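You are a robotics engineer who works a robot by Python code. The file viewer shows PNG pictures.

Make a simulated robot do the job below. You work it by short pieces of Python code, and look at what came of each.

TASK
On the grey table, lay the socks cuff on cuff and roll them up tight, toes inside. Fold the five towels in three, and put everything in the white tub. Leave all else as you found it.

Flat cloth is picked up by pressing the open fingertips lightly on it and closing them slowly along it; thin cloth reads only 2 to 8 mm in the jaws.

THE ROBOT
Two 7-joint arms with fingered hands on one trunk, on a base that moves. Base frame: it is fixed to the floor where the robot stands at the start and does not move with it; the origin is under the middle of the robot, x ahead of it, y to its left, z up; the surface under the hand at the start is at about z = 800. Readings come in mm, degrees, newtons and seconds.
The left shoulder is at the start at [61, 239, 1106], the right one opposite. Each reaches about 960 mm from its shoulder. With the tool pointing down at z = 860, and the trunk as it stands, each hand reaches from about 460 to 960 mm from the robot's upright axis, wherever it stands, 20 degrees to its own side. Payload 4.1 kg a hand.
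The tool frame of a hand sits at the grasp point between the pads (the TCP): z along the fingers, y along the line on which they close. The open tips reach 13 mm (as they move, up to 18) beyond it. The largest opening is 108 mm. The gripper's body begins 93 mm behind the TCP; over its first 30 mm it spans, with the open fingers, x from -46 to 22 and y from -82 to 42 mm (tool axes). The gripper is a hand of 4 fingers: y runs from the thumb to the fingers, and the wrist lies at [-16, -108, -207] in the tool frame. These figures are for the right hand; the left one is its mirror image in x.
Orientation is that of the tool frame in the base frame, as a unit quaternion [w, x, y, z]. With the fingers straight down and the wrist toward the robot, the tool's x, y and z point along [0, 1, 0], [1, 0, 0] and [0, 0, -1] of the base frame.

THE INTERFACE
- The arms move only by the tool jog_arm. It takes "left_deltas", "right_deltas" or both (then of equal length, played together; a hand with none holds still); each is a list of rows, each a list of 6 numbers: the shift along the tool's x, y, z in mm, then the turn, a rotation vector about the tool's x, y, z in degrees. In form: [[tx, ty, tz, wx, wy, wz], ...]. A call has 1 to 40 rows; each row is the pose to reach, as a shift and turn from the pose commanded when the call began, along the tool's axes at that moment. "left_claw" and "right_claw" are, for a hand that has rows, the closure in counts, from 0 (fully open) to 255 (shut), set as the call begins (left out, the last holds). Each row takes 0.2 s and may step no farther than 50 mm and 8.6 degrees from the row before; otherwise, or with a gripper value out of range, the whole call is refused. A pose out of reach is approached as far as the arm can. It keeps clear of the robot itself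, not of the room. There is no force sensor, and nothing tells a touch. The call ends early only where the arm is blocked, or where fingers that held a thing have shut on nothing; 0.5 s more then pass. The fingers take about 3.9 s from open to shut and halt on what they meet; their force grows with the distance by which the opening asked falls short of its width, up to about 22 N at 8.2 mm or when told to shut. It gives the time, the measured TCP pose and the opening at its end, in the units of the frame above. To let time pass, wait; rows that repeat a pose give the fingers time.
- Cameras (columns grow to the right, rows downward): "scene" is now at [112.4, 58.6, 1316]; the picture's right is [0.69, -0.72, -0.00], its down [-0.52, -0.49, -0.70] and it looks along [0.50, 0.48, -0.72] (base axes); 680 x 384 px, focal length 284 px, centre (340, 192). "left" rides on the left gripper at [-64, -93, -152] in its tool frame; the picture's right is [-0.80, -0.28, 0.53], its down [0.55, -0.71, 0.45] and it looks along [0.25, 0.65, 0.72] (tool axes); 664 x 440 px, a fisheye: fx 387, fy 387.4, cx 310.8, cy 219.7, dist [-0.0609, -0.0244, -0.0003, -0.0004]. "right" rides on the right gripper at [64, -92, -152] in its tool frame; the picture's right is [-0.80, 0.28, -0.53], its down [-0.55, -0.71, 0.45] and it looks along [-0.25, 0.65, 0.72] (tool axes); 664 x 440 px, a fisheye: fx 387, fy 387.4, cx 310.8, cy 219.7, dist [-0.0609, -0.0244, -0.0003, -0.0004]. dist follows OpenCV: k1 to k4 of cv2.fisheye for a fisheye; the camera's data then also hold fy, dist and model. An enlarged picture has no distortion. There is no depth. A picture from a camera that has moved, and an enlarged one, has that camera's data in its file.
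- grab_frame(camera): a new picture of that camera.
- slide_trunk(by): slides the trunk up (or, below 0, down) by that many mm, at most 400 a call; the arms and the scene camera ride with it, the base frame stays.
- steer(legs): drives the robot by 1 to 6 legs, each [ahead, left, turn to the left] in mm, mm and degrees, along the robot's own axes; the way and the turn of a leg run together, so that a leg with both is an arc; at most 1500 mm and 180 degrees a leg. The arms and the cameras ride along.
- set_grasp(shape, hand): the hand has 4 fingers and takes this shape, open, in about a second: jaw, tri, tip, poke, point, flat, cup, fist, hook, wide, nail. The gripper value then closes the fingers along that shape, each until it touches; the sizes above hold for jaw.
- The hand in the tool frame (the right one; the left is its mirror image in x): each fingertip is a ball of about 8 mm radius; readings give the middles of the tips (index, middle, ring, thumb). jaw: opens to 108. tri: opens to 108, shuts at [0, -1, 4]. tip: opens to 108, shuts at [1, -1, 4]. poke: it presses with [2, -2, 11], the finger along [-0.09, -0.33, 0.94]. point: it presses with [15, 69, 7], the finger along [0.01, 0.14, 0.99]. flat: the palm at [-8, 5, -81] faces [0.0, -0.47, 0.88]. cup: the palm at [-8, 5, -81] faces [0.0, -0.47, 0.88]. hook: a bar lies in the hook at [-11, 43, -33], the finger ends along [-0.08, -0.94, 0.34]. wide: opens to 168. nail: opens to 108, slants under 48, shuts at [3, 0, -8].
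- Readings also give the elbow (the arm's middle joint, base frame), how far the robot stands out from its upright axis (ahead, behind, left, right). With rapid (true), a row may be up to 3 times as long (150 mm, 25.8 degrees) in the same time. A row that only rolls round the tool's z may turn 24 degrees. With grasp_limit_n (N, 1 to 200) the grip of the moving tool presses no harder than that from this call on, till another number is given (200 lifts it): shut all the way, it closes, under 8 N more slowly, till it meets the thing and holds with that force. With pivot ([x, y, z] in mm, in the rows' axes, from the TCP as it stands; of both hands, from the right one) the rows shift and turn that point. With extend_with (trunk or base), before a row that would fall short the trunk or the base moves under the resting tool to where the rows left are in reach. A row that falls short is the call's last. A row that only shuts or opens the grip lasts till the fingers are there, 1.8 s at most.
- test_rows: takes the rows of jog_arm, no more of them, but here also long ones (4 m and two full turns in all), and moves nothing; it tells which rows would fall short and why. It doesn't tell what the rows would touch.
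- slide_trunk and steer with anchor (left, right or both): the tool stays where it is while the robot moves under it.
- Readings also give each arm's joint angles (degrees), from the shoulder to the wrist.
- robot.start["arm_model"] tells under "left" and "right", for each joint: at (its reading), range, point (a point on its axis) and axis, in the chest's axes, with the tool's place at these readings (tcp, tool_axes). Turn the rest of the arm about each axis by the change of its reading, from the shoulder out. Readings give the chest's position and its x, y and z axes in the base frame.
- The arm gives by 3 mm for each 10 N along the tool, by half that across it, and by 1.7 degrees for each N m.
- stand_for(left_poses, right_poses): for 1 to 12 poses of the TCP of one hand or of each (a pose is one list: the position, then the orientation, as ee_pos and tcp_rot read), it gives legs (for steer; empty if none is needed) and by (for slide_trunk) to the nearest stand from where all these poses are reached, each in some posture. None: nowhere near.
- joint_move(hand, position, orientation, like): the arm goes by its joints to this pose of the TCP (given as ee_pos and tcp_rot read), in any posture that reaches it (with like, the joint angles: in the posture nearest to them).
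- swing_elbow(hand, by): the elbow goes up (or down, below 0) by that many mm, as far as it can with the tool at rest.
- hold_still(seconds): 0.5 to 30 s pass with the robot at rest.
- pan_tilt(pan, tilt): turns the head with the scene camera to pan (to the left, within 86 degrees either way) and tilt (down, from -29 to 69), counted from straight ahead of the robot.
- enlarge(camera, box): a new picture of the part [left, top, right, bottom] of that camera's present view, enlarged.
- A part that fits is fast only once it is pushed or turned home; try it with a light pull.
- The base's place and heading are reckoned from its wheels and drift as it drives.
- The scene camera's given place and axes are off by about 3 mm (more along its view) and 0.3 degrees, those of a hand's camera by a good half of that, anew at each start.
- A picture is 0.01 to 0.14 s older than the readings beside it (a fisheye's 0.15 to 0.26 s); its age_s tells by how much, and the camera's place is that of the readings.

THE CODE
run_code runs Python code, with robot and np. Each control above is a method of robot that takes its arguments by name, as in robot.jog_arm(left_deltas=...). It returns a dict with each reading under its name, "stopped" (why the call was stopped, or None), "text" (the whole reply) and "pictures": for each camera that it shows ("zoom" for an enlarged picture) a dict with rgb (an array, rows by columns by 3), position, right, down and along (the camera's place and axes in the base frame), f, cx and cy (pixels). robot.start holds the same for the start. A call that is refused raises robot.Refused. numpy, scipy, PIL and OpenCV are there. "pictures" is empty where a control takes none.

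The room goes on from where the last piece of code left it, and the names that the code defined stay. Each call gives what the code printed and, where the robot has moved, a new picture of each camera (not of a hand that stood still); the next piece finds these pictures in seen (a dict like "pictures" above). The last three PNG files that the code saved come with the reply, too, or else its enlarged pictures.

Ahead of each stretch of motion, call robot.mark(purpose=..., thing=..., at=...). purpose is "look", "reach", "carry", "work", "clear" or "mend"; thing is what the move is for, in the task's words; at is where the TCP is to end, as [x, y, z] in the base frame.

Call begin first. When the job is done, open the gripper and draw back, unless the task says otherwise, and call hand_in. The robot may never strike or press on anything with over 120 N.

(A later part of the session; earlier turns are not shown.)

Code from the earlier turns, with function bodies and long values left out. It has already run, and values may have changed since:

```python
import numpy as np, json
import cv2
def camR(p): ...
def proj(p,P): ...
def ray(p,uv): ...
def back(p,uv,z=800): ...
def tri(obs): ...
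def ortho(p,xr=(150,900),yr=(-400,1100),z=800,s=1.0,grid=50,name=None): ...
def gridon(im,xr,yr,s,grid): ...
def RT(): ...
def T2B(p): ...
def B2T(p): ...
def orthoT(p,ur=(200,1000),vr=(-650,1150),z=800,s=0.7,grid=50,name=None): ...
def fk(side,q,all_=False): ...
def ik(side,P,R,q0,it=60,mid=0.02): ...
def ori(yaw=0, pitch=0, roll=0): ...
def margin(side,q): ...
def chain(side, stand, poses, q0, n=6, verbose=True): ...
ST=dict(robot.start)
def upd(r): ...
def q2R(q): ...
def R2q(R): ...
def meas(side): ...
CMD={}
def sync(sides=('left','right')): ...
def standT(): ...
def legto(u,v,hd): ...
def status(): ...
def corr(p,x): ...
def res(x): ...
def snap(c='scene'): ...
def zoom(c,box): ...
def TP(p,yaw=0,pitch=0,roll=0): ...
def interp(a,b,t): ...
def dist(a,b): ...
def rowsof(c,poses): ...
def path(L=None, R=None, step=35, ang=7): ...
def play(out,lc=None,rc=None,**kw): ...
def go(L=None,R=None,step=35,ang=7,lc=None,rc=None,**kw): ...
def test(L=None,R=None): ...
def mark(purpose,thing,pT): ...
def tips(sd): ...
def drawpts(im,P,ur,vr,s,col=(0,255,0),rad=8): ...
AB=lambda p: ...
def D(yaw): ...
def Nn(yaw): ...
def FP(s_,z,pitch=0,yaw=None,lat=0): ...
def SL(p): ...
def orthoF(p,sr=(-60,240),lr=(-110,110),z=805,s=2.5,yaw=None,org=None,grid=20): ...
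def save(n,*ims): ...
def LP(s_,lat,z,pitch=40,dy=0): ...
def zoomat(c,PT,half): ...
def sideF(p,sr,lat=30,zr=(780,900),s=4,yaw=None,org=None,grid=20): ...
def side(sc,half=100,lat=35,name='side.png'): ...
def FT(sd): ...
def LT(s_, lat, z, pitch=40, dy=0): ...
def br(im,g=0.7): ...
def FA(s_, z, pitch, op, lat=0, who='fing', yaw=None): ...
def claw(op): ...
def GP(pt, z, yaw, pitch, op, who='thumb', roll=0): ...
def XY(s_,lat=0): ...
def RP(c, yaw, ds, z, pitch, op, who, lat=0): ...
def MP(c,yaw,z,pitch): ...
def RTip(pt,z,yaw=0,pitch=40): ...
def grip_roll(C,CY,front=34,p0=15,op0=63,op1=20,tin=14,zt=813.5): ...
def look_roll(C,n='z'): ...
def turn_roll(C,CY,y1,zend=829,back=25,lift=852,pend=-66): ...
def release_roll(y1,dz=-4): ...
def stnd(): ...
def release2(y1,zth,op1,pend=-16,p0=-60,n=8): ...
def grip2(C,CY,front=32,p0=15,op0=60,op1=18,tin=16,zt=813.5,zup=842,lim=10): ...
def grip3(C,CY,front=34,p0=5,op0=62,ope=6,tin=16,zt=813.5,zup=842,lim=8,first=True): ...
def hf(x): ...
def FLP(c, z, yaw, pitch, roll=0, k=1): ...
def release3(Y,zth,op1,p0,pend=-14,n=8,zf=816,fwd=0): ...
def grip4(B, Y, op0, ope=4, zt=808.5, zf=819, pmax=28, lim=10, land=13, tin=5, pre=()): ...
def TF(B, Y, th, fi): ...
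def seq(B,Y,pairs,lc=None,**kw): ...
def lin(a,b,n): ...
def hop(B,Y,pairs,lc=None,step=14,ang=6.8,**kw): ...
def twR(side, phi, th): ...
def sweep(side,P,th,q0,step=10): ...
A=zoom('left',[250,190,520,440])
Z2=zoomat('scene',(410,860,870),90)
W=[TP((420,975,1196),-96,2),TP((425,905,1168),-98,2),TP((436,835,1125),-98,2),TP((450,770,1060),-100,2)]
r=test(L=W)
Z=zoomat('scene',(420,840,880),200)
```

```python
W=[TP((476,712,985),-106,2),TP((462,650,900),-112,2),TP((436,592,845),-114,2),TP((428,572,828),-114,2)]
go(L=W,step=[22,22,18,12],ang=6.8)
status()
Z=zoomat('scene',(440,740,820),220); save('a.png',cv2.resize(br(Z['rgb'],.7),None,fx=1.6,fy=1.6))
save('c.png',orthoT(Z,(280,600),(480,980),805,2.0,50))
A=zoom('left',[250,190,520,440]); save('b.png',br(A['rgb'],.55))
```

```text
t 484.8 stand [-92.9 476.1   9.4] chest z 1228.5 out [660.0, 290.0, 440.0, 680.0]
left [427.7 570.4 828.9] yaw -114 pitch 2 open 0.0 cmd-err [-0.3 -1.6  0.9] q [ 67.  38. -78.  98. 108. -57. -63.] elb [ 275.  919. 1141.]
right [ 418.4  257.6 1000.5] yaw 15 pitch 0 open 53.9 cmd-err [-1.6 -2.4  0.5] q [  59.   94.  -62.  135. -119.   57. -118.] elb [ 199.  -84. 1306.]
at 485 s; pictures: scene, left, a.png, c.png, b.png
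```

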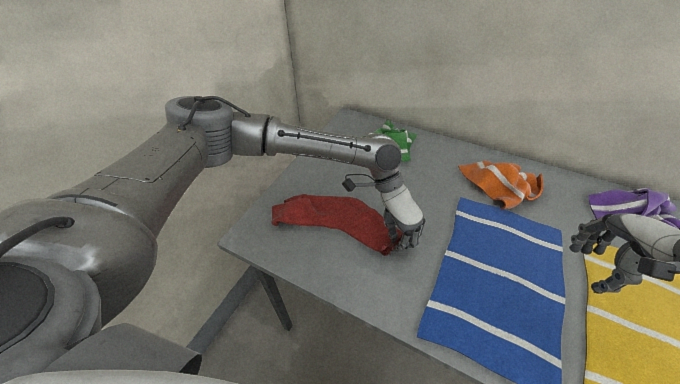

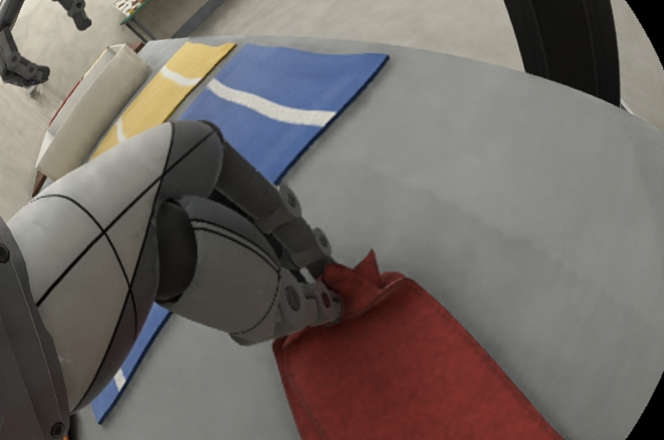

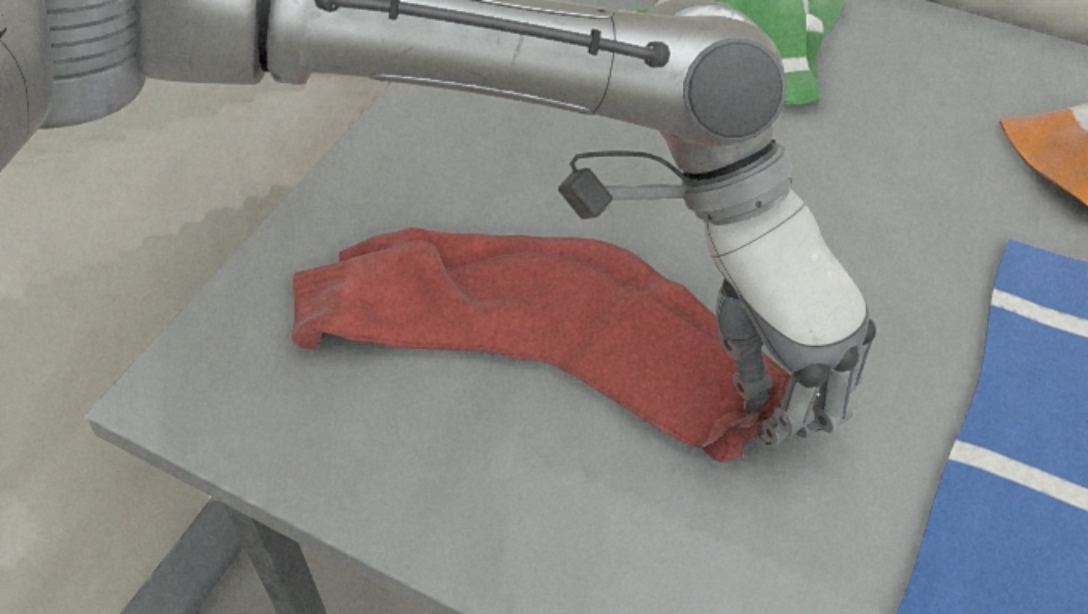

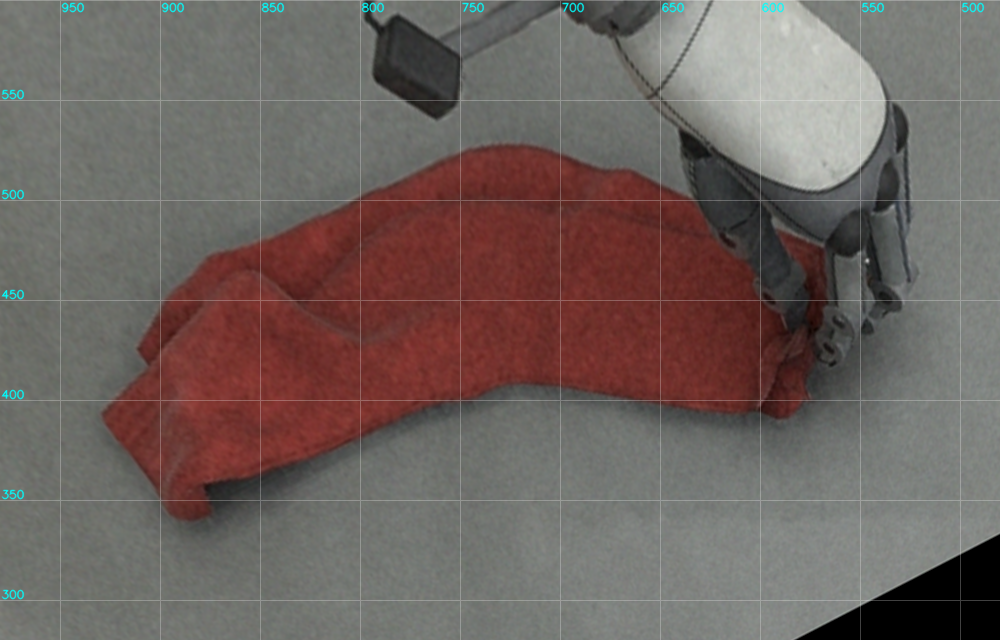

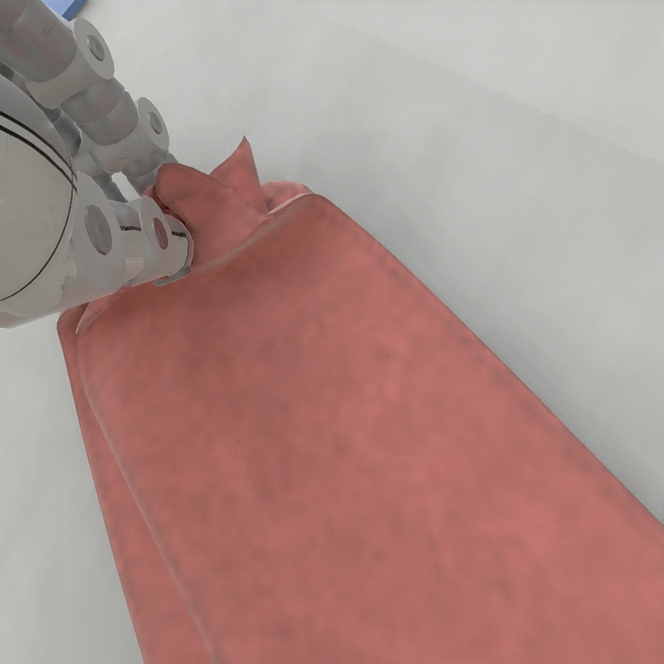

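```python
mark('work','roll the socks, toes inside',(432,575,850))
Y=-102
th=np.array([431.,579.])
rows=[GP(th,z,-114+12*(i+1)/9,2,min(42,5.6*(i+0.5)),'thumb') for i,z in enumerate([820,816,815,815,815,816,820,830,842])]
rows+=[GP(th-14*D(Y),852,Y,2,42,'thumb')]
play({'left':rows},lc=claw(42))
print(ST['left_opening'],tips('left'))
L_,Zc=look_roll((432,570),'a')
save('c.png',br(orthoT(Zc,(360,510),(500,680),806,5.0,20),.7))
```

```text
40.5 [[412.1 537.2 852.9]
 [431.7 531.6 854.1]
 [449.4 529.  858.1]
 [435.7 590.9 853.5]]
at 487 s; pictures: scene, left, a.png, c.png
```

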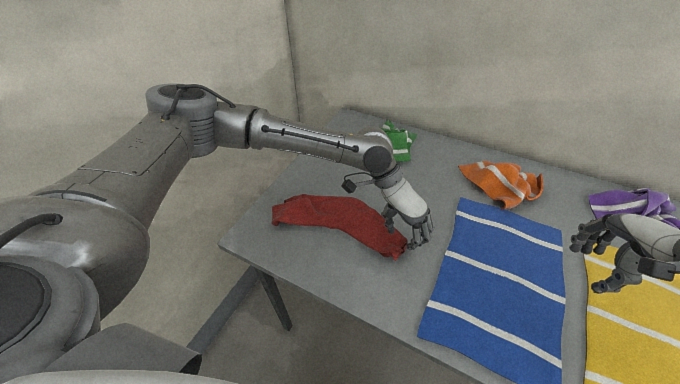

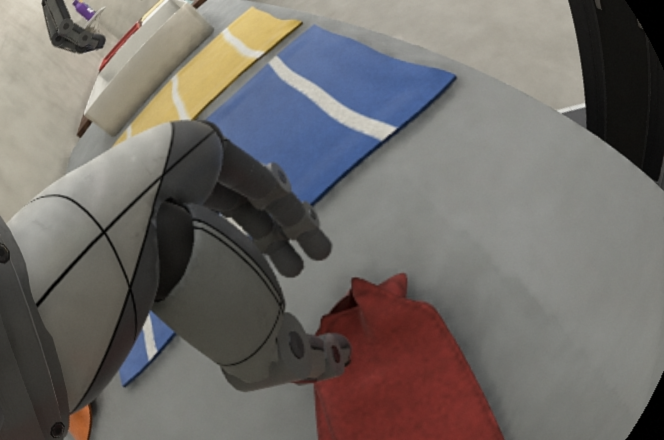

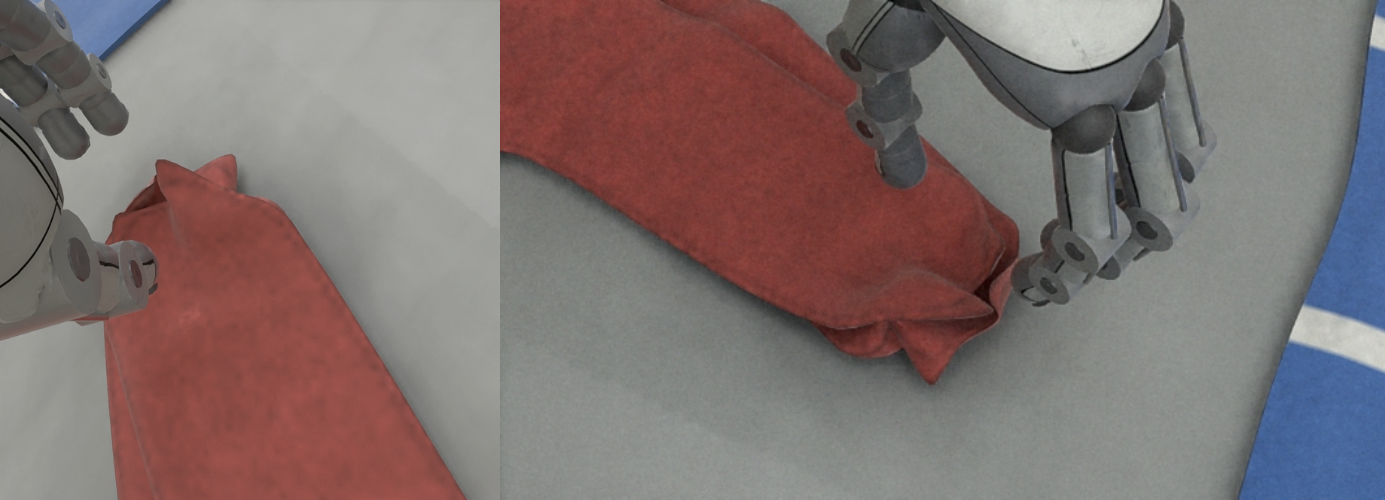

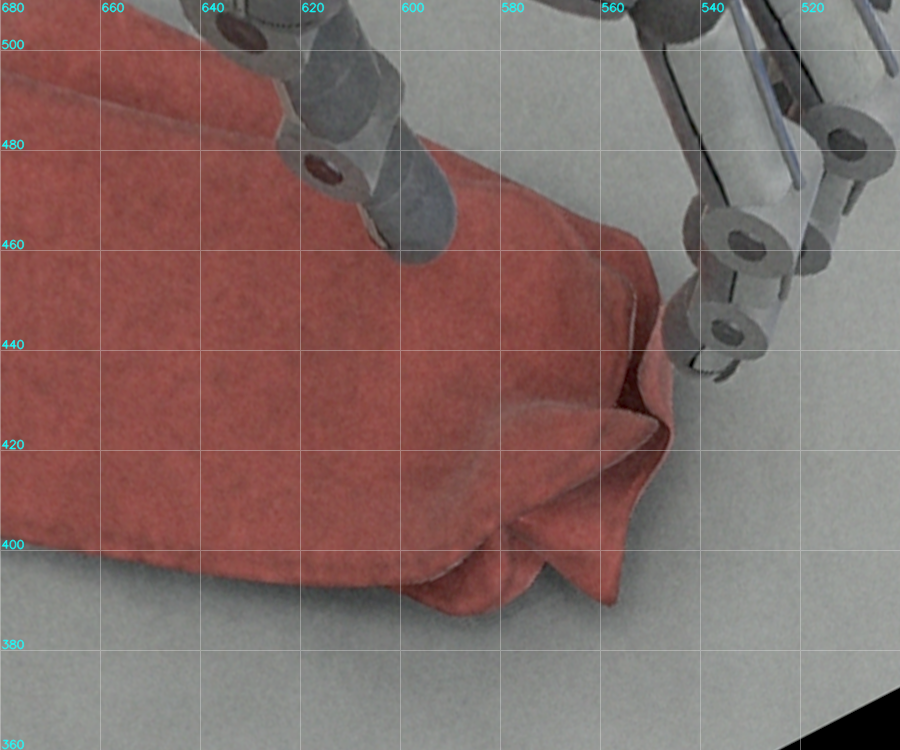

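```python
CY=77; C=np.array([433.,592.]); Y=CY-180
mark('work','roll the socks, toes inside',(433,592,815))
go(L=[GP(C,836,Y,4,0,'mid'),GP(C,811.5,Y,4,0,'mid')],step=[16,10])
print(ST['left_opening'],tips('left'),B2T(meas('left')[0])-B2T(CMD['left'][0]))
play({'left':[GP(C,810.5,Y,3,0,'mid')]*8},lc=255,grasp_limit_n=20)
print(ST['left_opening'],tips('left'),B2T(meas('left')[0])-B2T(CMD['left'][0]))
L_,Zc=look_roll(C,'a')
go(L=[GP(C+2*D(CY),835,Y,2,0,'mid'),GP(C+25*D(CY),900,Y+2,0,0,'mid')],step=[12,22])
print(ST['left_opening'])
Z=zoomat('scene',(440,620,870),110); A=zoom('left',[250,170,520,440])
save('b.png',cv2.resize(br(A['rgb']),(500,500)),cv2.resize(br(Z['rgb'],.85),(885,500)))
```

```text
40.6 [[416.9 564.7 814. ]
 [436.4 558.8 815.3]
 [454.1 556.1 819.3]
 [441.4 618.1 812.8]] [-0.1 -1.7  2.2]
0.0 [[423.3 587.7 812.7]
 [441.9 585.1 812. ]
 [459.6 583.  817.5]
 [436.4 606.1 813.1]] [-0.1 -1.7  3.1]
0.0
at 494 s; pictures: scene, left, a.png, b.png
```

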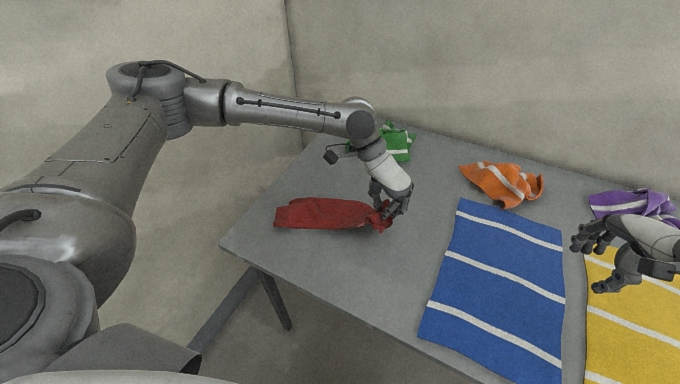

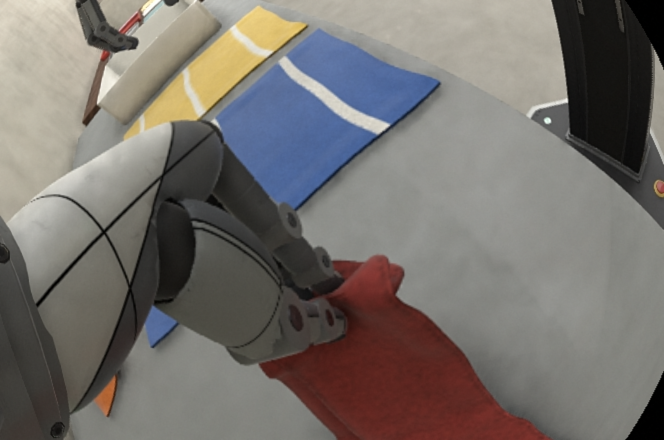

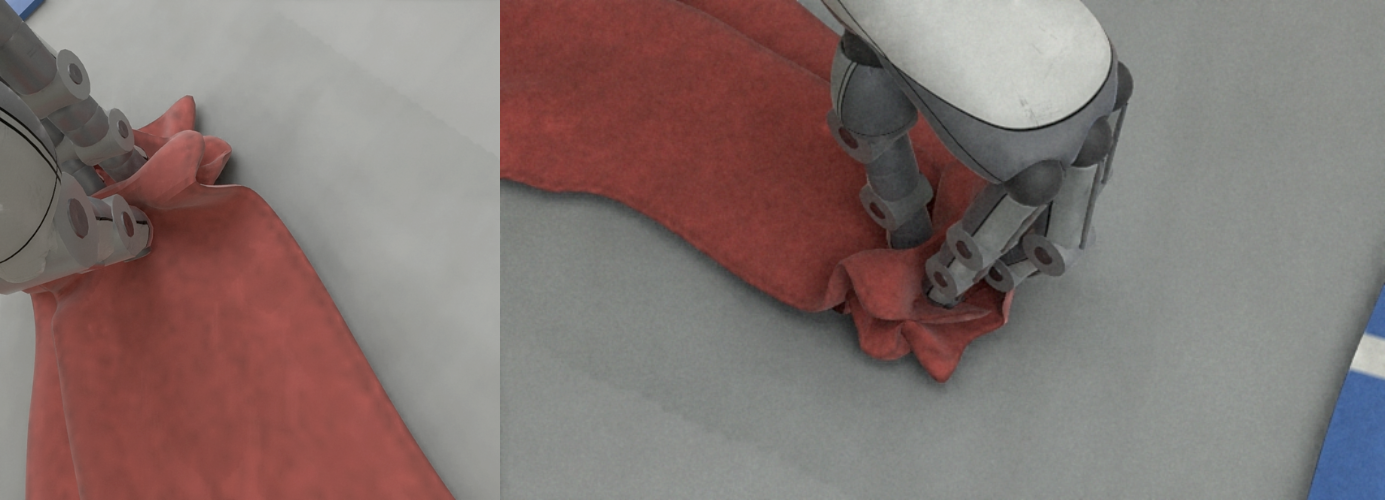

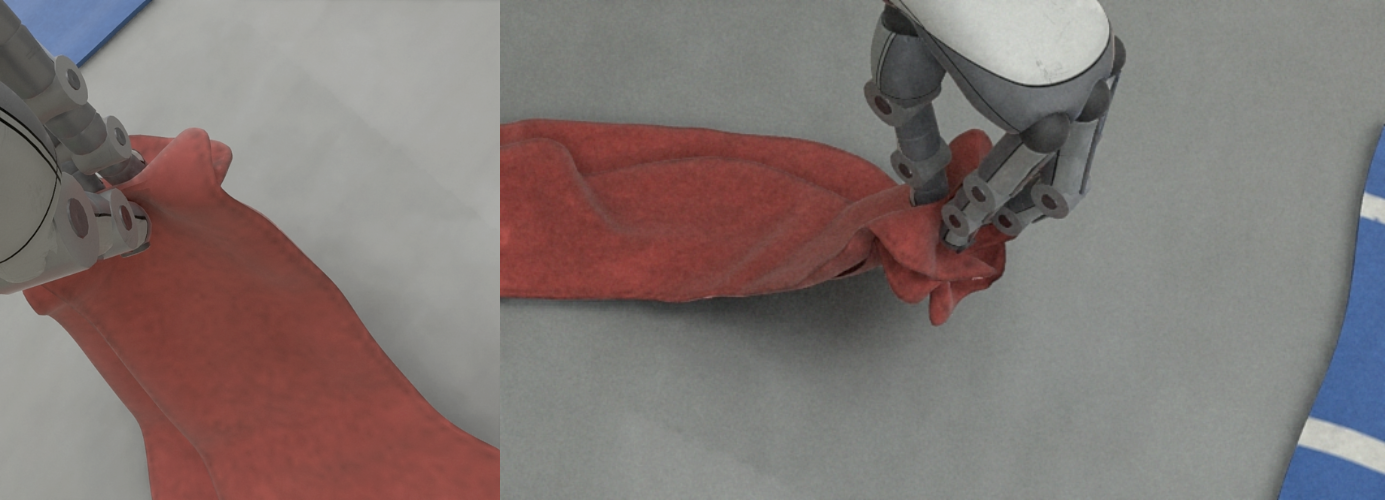

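```python
mark('work','roll the socks, toes inside',(430,470,1172))
W=[TP((445,690,1040),-96,2),TP((440,680,1172),-92,2),TP((430,470,1172),-88,2)]
r=test(L=W)
if 'every row' in r['text']:
    go(L=W,step=[28,26,24],ang=6.8)
status()
Z=zoomat('scene',(420,480,980),240); save('a.png',cv2.resize(br(Z['rgb'],.7),None,fx=1.6,fy=1.6))
A=zoom('left',[250,190,520,440]); save('b.png',br(A['rgb'],.55))
pr=snap('right'); save('c.png',br(pr['rgb']))
```

```text
every row is in reach
left fingertips at the last pose, as now bent (base frame): [[277.0, 564.0, 1170.0], [294.0, 569.0, 1169.0], [310.0, 577.0, 1173.0], [279.0, 584.0, 1169.0]]
t 498.5 stand [-92.9 476.1   9.4] chest z 1229.2 out [580.0, 290.0, 410.0, 680.0]
left [ 430.1  468.7 1173.7] yaw -88 pitch 2 open 0.0 cmd-err [ 0.1 -1.3  1.7] q [100.  44. -70. 111. 114. -54. -10.] elb [ 286.  894. 1363.]
right [ 418.4  258.2 1000.6] yaw 15 pitch 0 open 53.9 cmd-err [-1.6 -1.8  0.6] q [  59.   94.  -62.  135. -120.   57. -118.] elb [ 199.  -84. 1306.]
at 500 s; pictures: scene, left, a.png, b.png, c.png
```

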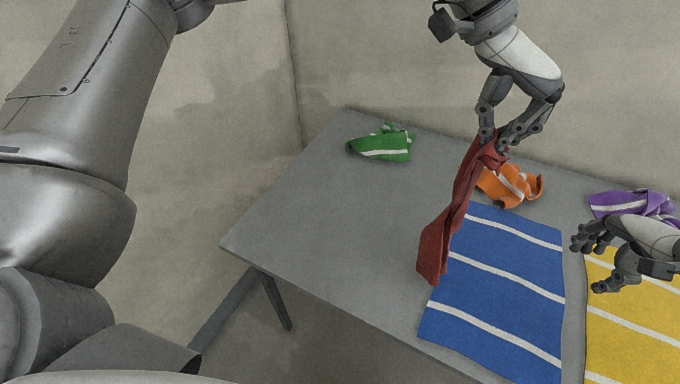

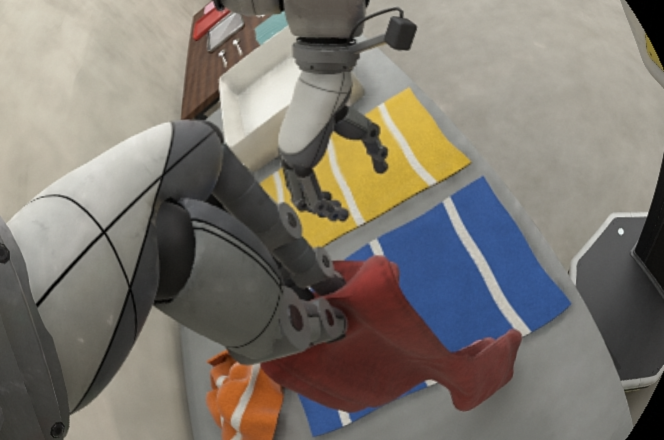

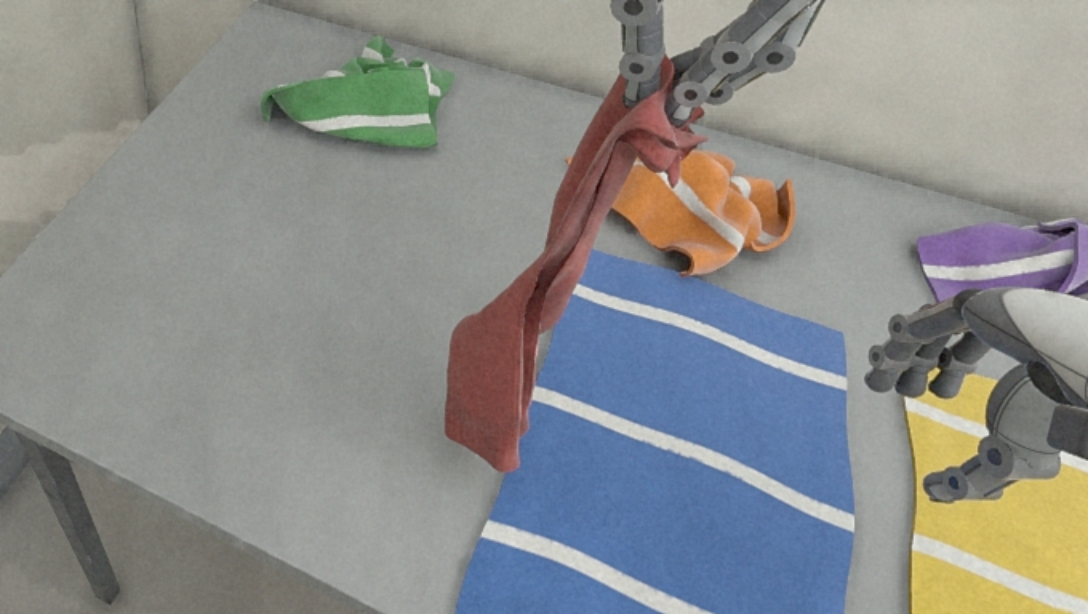

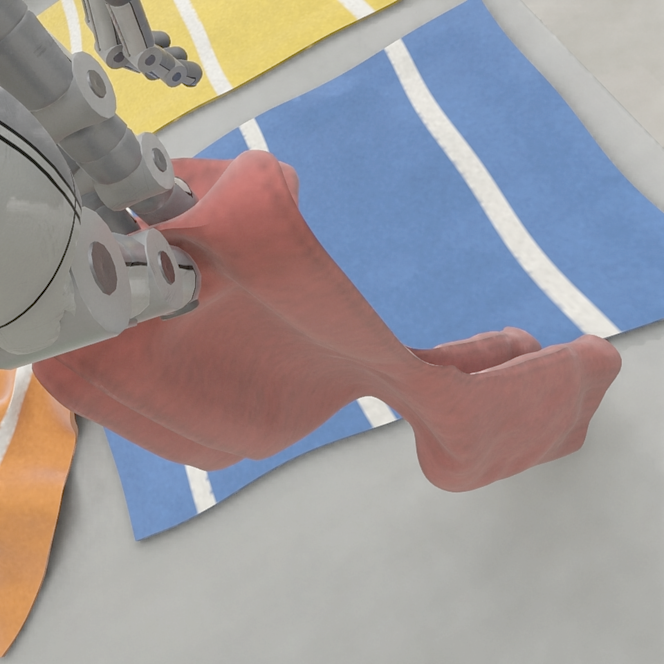

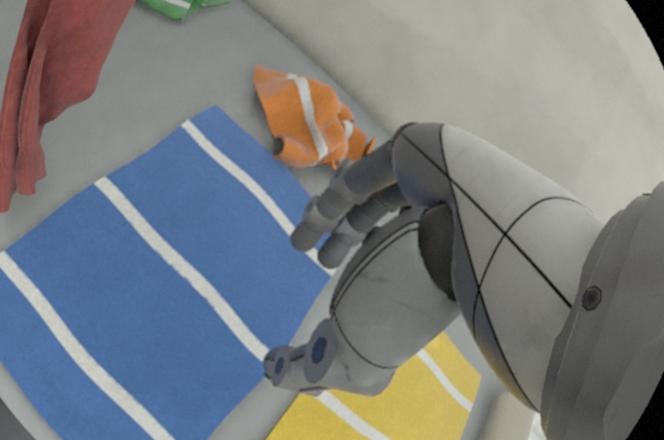

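```python
for nm,a,b in [('A near',(612,345),(505,470)),('A far',(582,448),(445,435))]:
    X,er=tri([(A,np.array(a)),(Z,np.array(b)/1.6)]); print(nm,B2T(X),np.round(er,1))
X,er=tri([(A,np.array((522,330))),(pr,np.array((28,192)))]); print('B near',B2T(X),np.round(er,1))
X,er=tri([(A,np.array((612,345))),(pr,np.array((4,210)))]); print('A near',B2T(X),np.round(er,1))
print([B2T(back(A,uv,z))[:2].round() for uv,z in [((450,488),920),((255,458),1000),((210,468),1000)]])
```

```text
A near [334.6 472.  889. ] [7.3 7.3]
A far [372.4 510.3 839.1] [2.5 2.5]
B near [371.6 452.  876.5] [6. 6.]
A near [342.1 469.  850.8] [11.5 11.5]
[array([431., 513.]), array([488., 487.]), array([510., 483.])]
at 500 s; pictures: none, as the robot has not moved
```

```python
mark('work','roll the socks, toes inside',(455,590,1050))
W=[TP((436,412,1166),-126,2),TP((440,480,1126),-122,2),TP((448,545,1085),-114,2),TP((456,590,1050),-106,2)]
r=test(L=W)
if 'every row' in r['text']:
    go(L=W,step=[14,19,20,20],ang=6.5)
status()
Z=zoomat('scene',(420,560,880),200); save('a.png',cv2.resize(br(Z['rgb'],.7),None,fx=1.6,fy=1.6))
save('c.png',orthoT(Z,(280,600),(380,880),805,2.0,50))
```

```text
every row is in reach
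left fingertips at the last pose, as now bent (base frame): [[267.0, 689.0, 1048.0], [285.0, 688.0, 1047.0], [303.0, 691.0, 1051.0], [275.0, 707.0, 1047.0]]
t 505.1 stand [-92.9 476.1   9.4] chest z 1228.2 out [680.0, 290.0, 470.0, 680.0]
left [ 455.2  589.3 1051.8] yaw -106 pitch 2 open 0.0 cmd-err [-0.8 -0.7  1.8] q [ 81.  48. -66. 104. 120. -66. -48.] elb [ 270.  952. 1260.]
right [ 418.5  257.5 1000.4] yaw 15 pitch 0 open 53.9 cmd-err [-1.5 -2.5  0.4] q [  59.   95.  -62.  135. -119.   57. -118.] elb [ 198.  -84. 1306.]
at 506 s; pictures: scene, left, a.png, c.png
```

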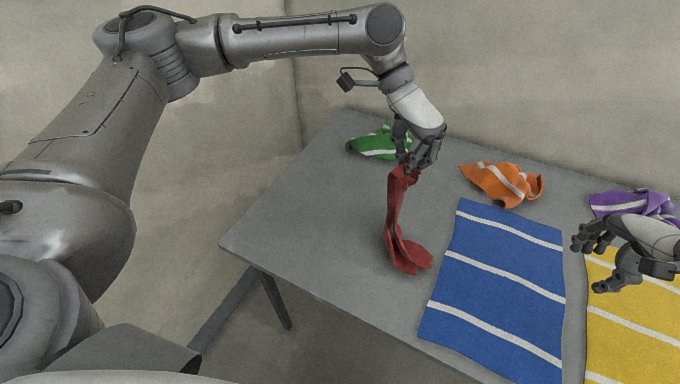

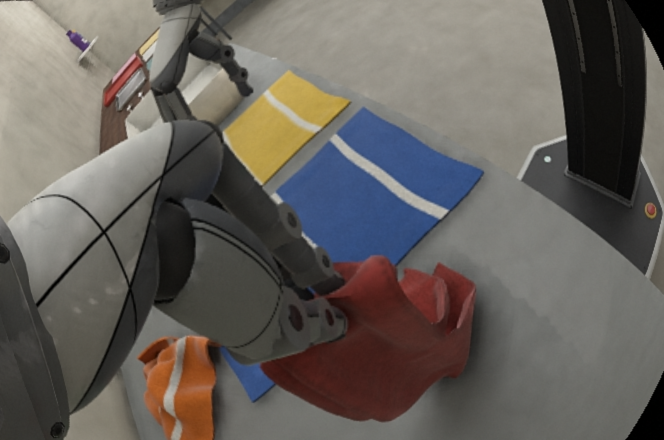

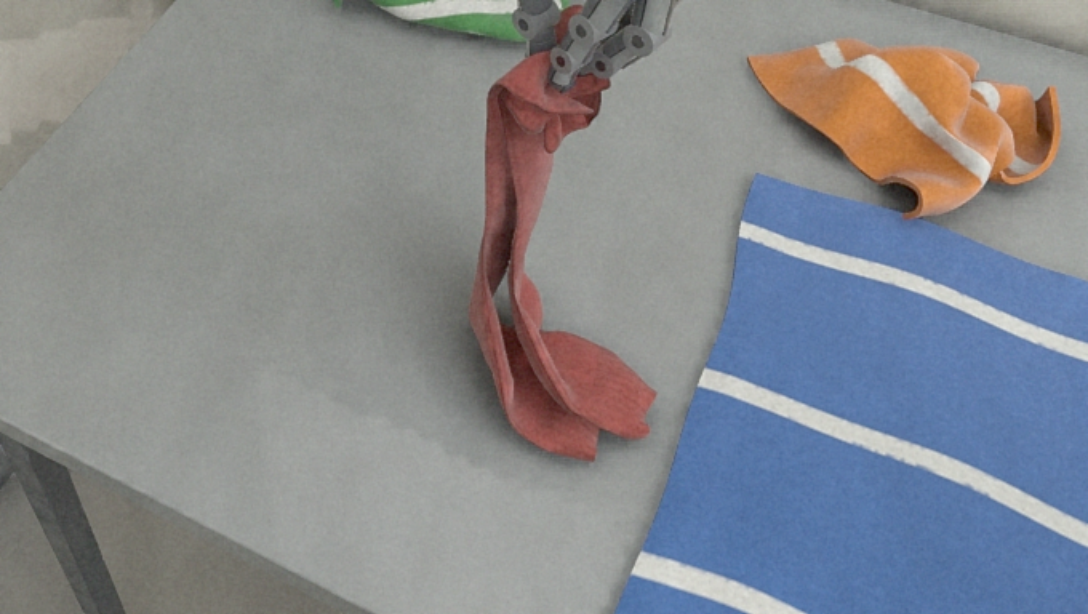

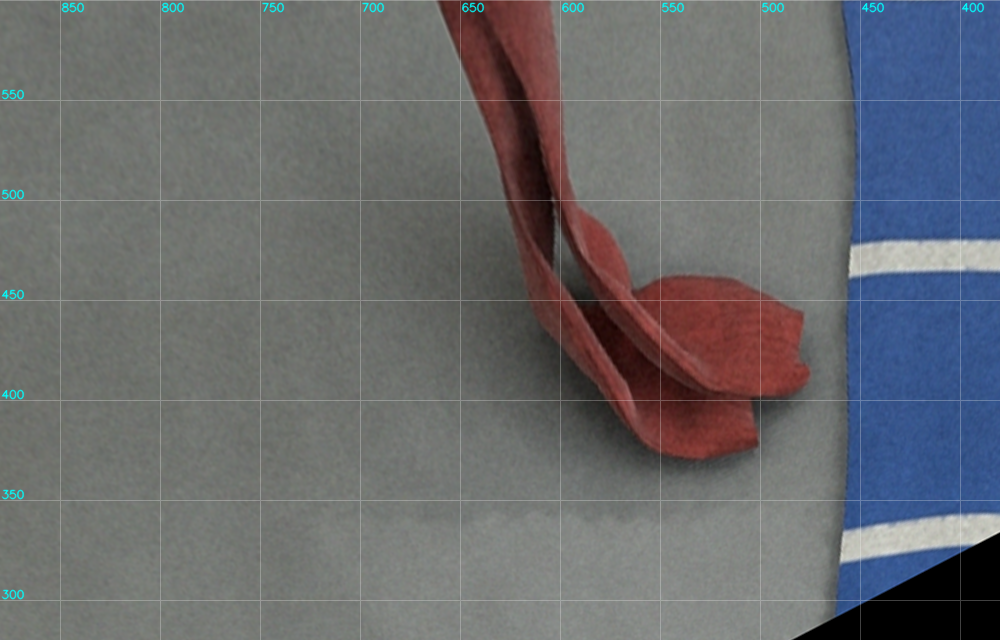

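```python
mark('work','roll the socks, toes inside',(446,772,842))
W=[TP((470,660,985),-96,0),GP((462,735),912,-82,-24,0,'mid'),GP((438,800),858,-72,-56,0,'mid'),GP((444,780),838,-72,-62,0,'mid')]
r=test(L=W)
if 'every row' in r['text']:
    go(L=W,step=[22,22,18,9],ang=6.8)
status()
L_,Zc=look_roll((440,785),'a')
Z=zoomat('scene',(430,660,820),220)
save('c.png',orthoT(Z,(280,600),(420,920),805,2.0,50))
```

```text
every row is in reach
left fingertips at the last pose, as now bent (base frame): [[205.0, 866.0, 837.0], [220.0, 876.0, 835.0], [237.0, 884.0, 840.0], [207.0, 877.0, 853.0]]
t 509.9 stand [-92.9 476.1   9.4] chest z 1227.9 out [660.0, 290.0, 420.0, 680.0]
left [444.3 775.6 841.6] yaw -72 pitch -62 open 0.0 cmd-err [-0.8 -1.1  1.7] q [  80.   35. -102.   96.   81.  -85.   -2.] elb [ 306.  887. 1206.]
right [ 418.6  257.3 1000.3] yaw 15 pitch 0 open 53.9 cmd-err [-1.4 -2.7  0.3] q [  59.   95.  -62.  135. -119.   57. -118.] elb [ 198.  -84. 1305.]
at 510 s; pictures: scene, left, a.png, c.png
```

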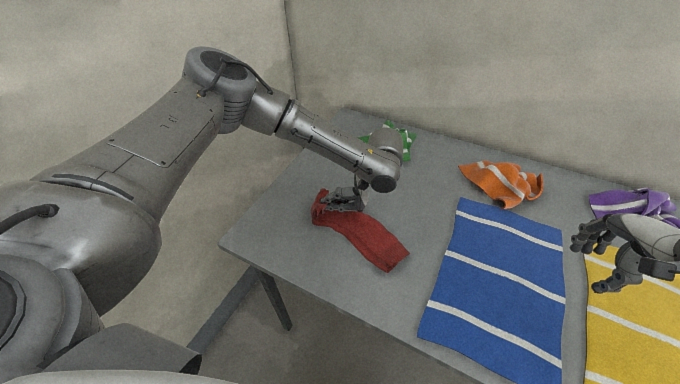

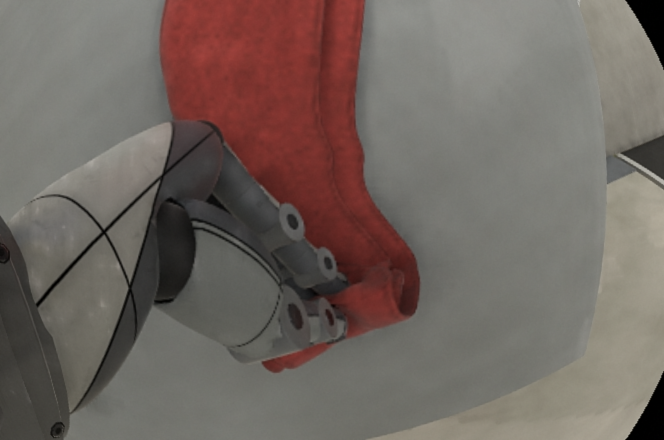

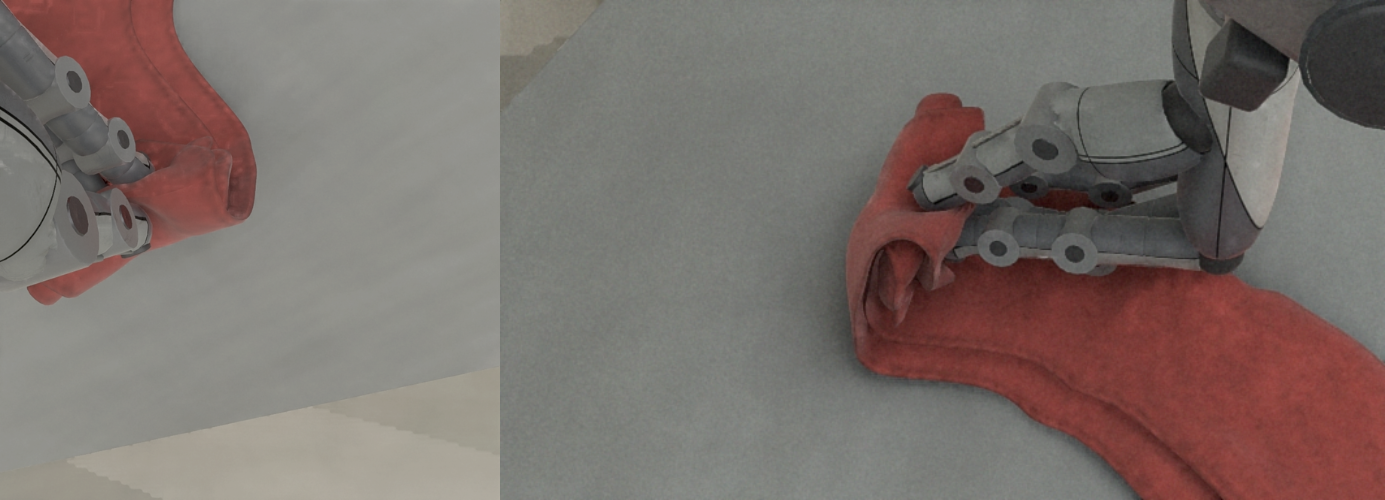

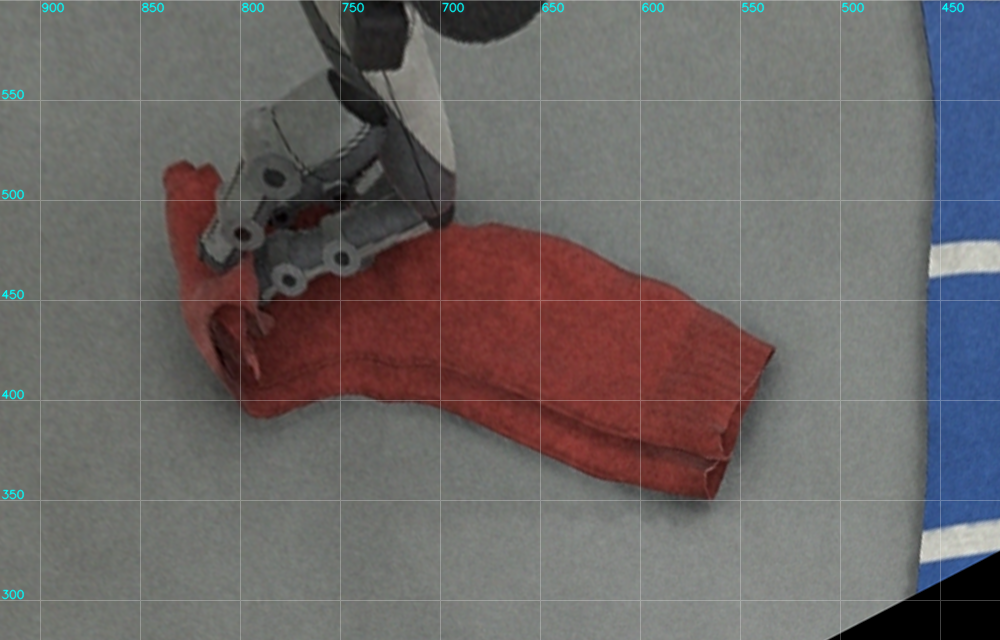

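```python
status()
a=snap('scene'); b=snap('left')
```

```text
t 509.9 stand [-92.9 476.1   9.4] chest z 1227.9 out [660.0, 290.0, 420.0, 680.0]
left [444.3 775.6 841.6] yaw -72 pitch -62 open 0.0 cmd-err [-0.8 -1.1  1.7] q [  80.   35. -102.   96.   81.  -85.   -2.] elb [ 306.  887. 1206.]
right [ 418.6  257.3 1000.3] yaw 15 pitch 0 open 53.9 cmd-err [-1.4 -2.7  0.3] q [  59.   95.  -62.  135. -119.   57. -118.] elb [ 198.  -84. 1305.]
at 510 s; pictures: none, as the robot has not moved
```

```python
a=snap('scene'); b=snap('left'); Zc=zoomat('scene',(430,720,818),200)
save('a.png',br(a['rgb'],.85)); save('b.png',br(b['rgb'])); save('c.png',br(Zc['rgb'],.85))
```

```text
at 510 s; pictures: a.png, b.png, c.png
```

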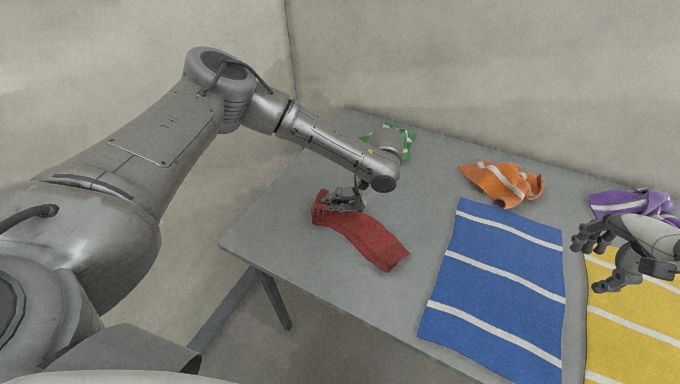

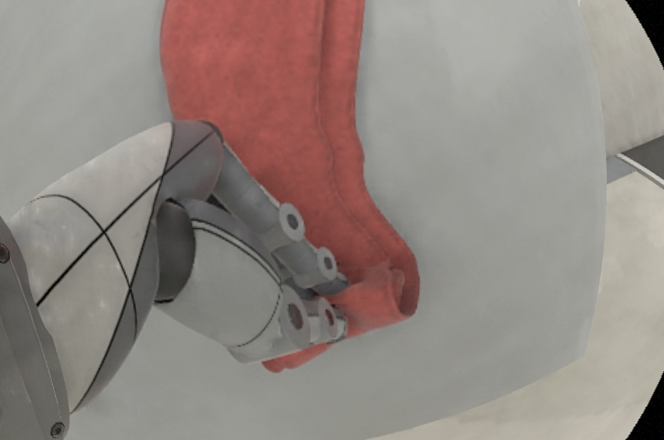

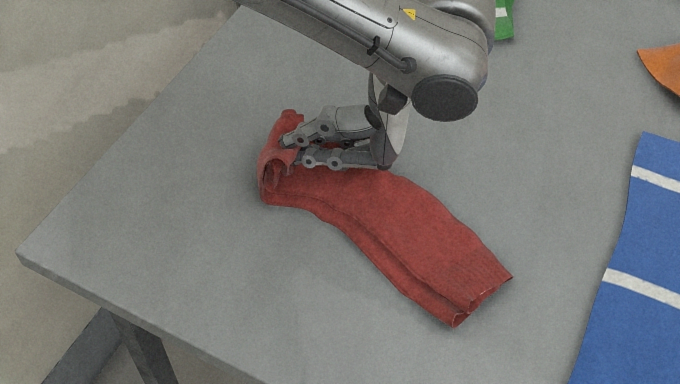

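```python
mark('work','socks: set the first turn down on the legs',(450,760,829))
go(L=[GP((450,761),830,-72,-62,0,'mid')],step=8)
print(tips('left'))
release3(-72,826,40,-62,pend=-6,n=9,zf=821)
look_roll((445,780))
```

```text
[[439.5 756.7 831.1]
 [458.  762.6 828.9]
 [477.1 764.8 834.2]
 [446.4 766.8 845.1]]
open 41.1 [[455.  710.3 822.3]
 [472.7 717.2 822.1]
 [490.3 721.9 826.3]
 [448.5 768.  829.4]]
at 514 s; pictures: scene, left, z.png
```

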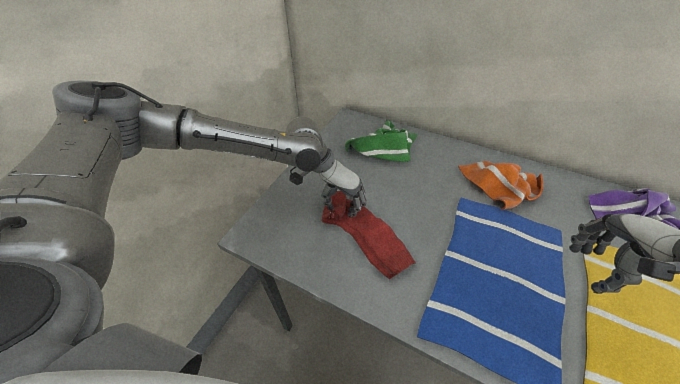

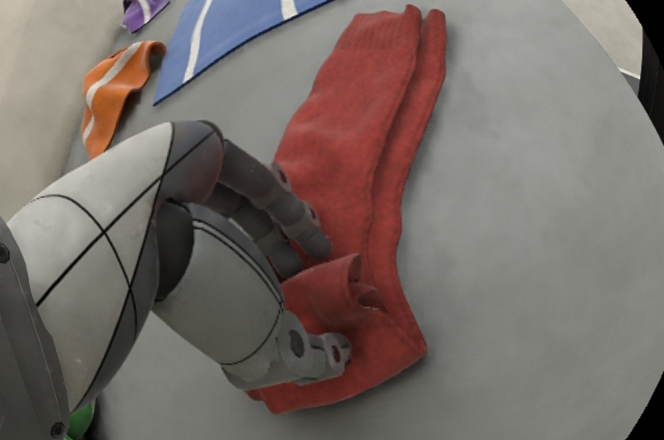

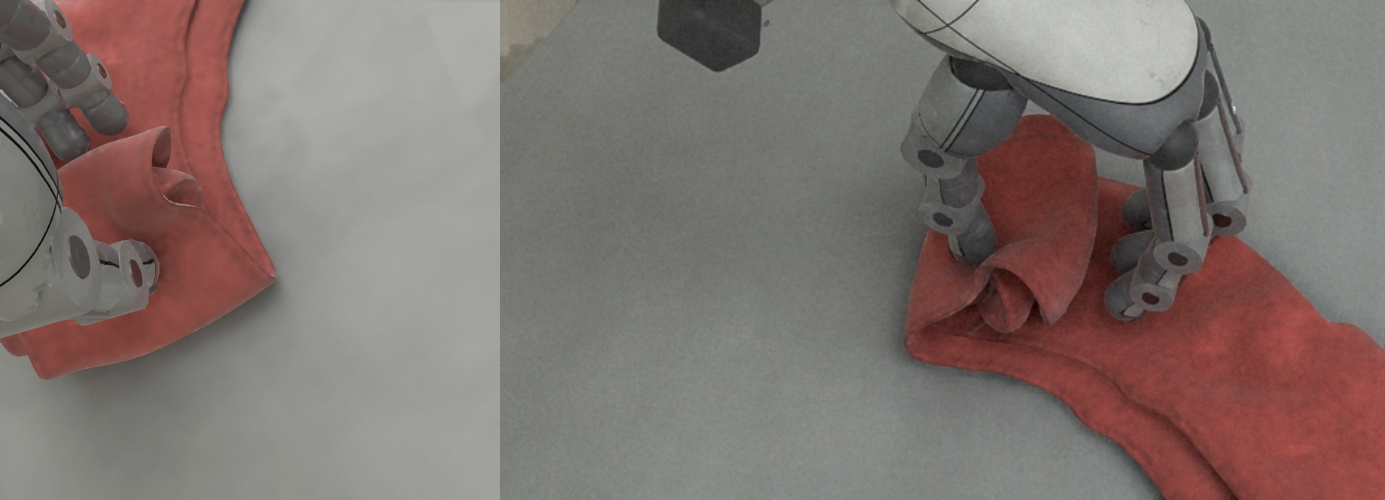

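```python
Z1=zoomat('scene',(435,765,815),60); Z2=zoom('left',[270,230,450,400])
save('a.png',br(Z1['rgb'],.8)); save('b.png',br(Z2['rgb'],.8))
Z3=zoomat('scene',(420,670,805),190)
orthoT(Z3,(320,560),(480,860),z=806,s=2.4,grid=20,name='c.png')
print(Z1['rgb'].shape,Z2['rgb'].shape)
```

```text
(384, 680, 3) (664, 664, 3)
at 514 s; pictures: a.png, b.png, c.png
```

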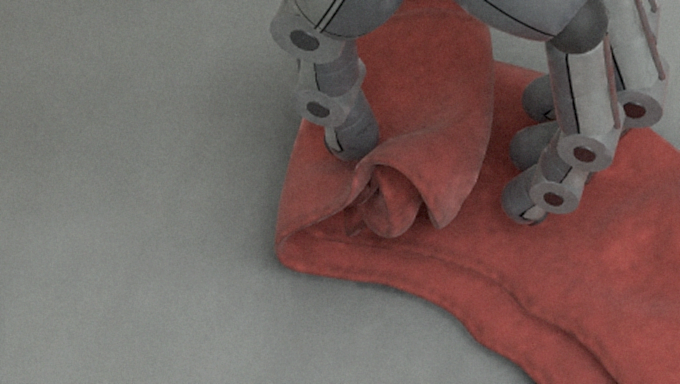

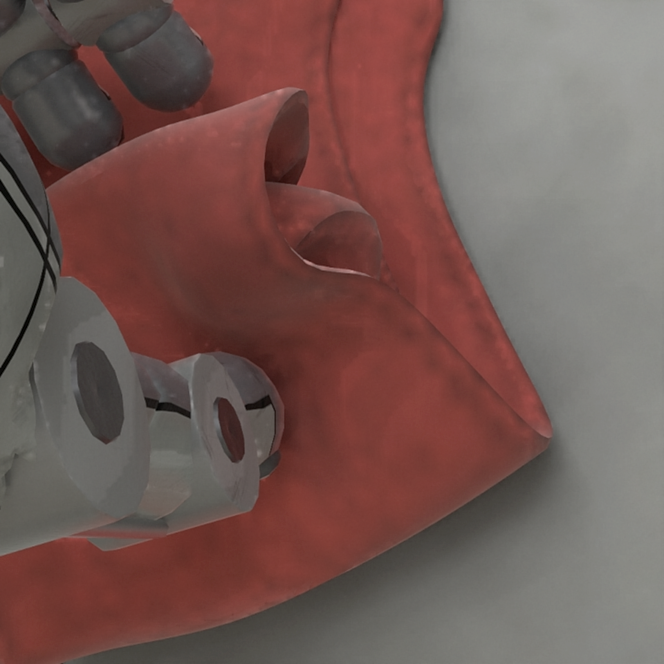

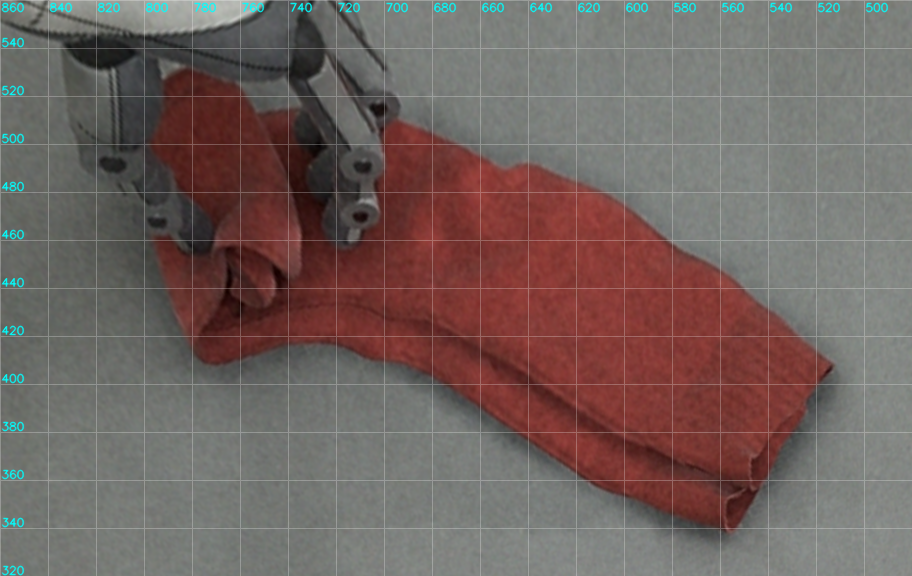

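```python
mark('reach','sock cuffs',(388,565,850))
W=[GP((452,742),850,-74,-4,38,'mid'),GP((430,660),868,-95,0,34,'mid'),GP((386,566),852,-118,3,32,'mid')]
r=test(L=W)
go(L=W,step=[12,30,30],ang=7,lc=claw(32))
Z3=zoomat('scene',(420,670,805),190); Z1=zoomat('scene',(445,765,815),75); Lp=snap('left')
orthoT(Z3,(320,560),(480,860),z=810,s=2.4,grid=20,name='c.png')
save('a.png',br(Z1['rgb'],.8)); orthoT(Lp,(300,480),(470,660),z=810,s=4,grid=20,name='b.png'); print(B2T(Z3['position']),B2T(Lp['position']))
```

```text
every row is in reach
left fingertips at the last pose, as now bent (base frame): [[200.0, 624.0, 855.0], [219.0, 620.0, 855.0], [236.0, 617.0, 859.0], [222.0, 677.0, 853.0]]
[  31.2  517.9 1433.8] [ 374.8  684.6 1004. ]
at 517 s; pictures: scene, left, c.png, a.png, b.png
```

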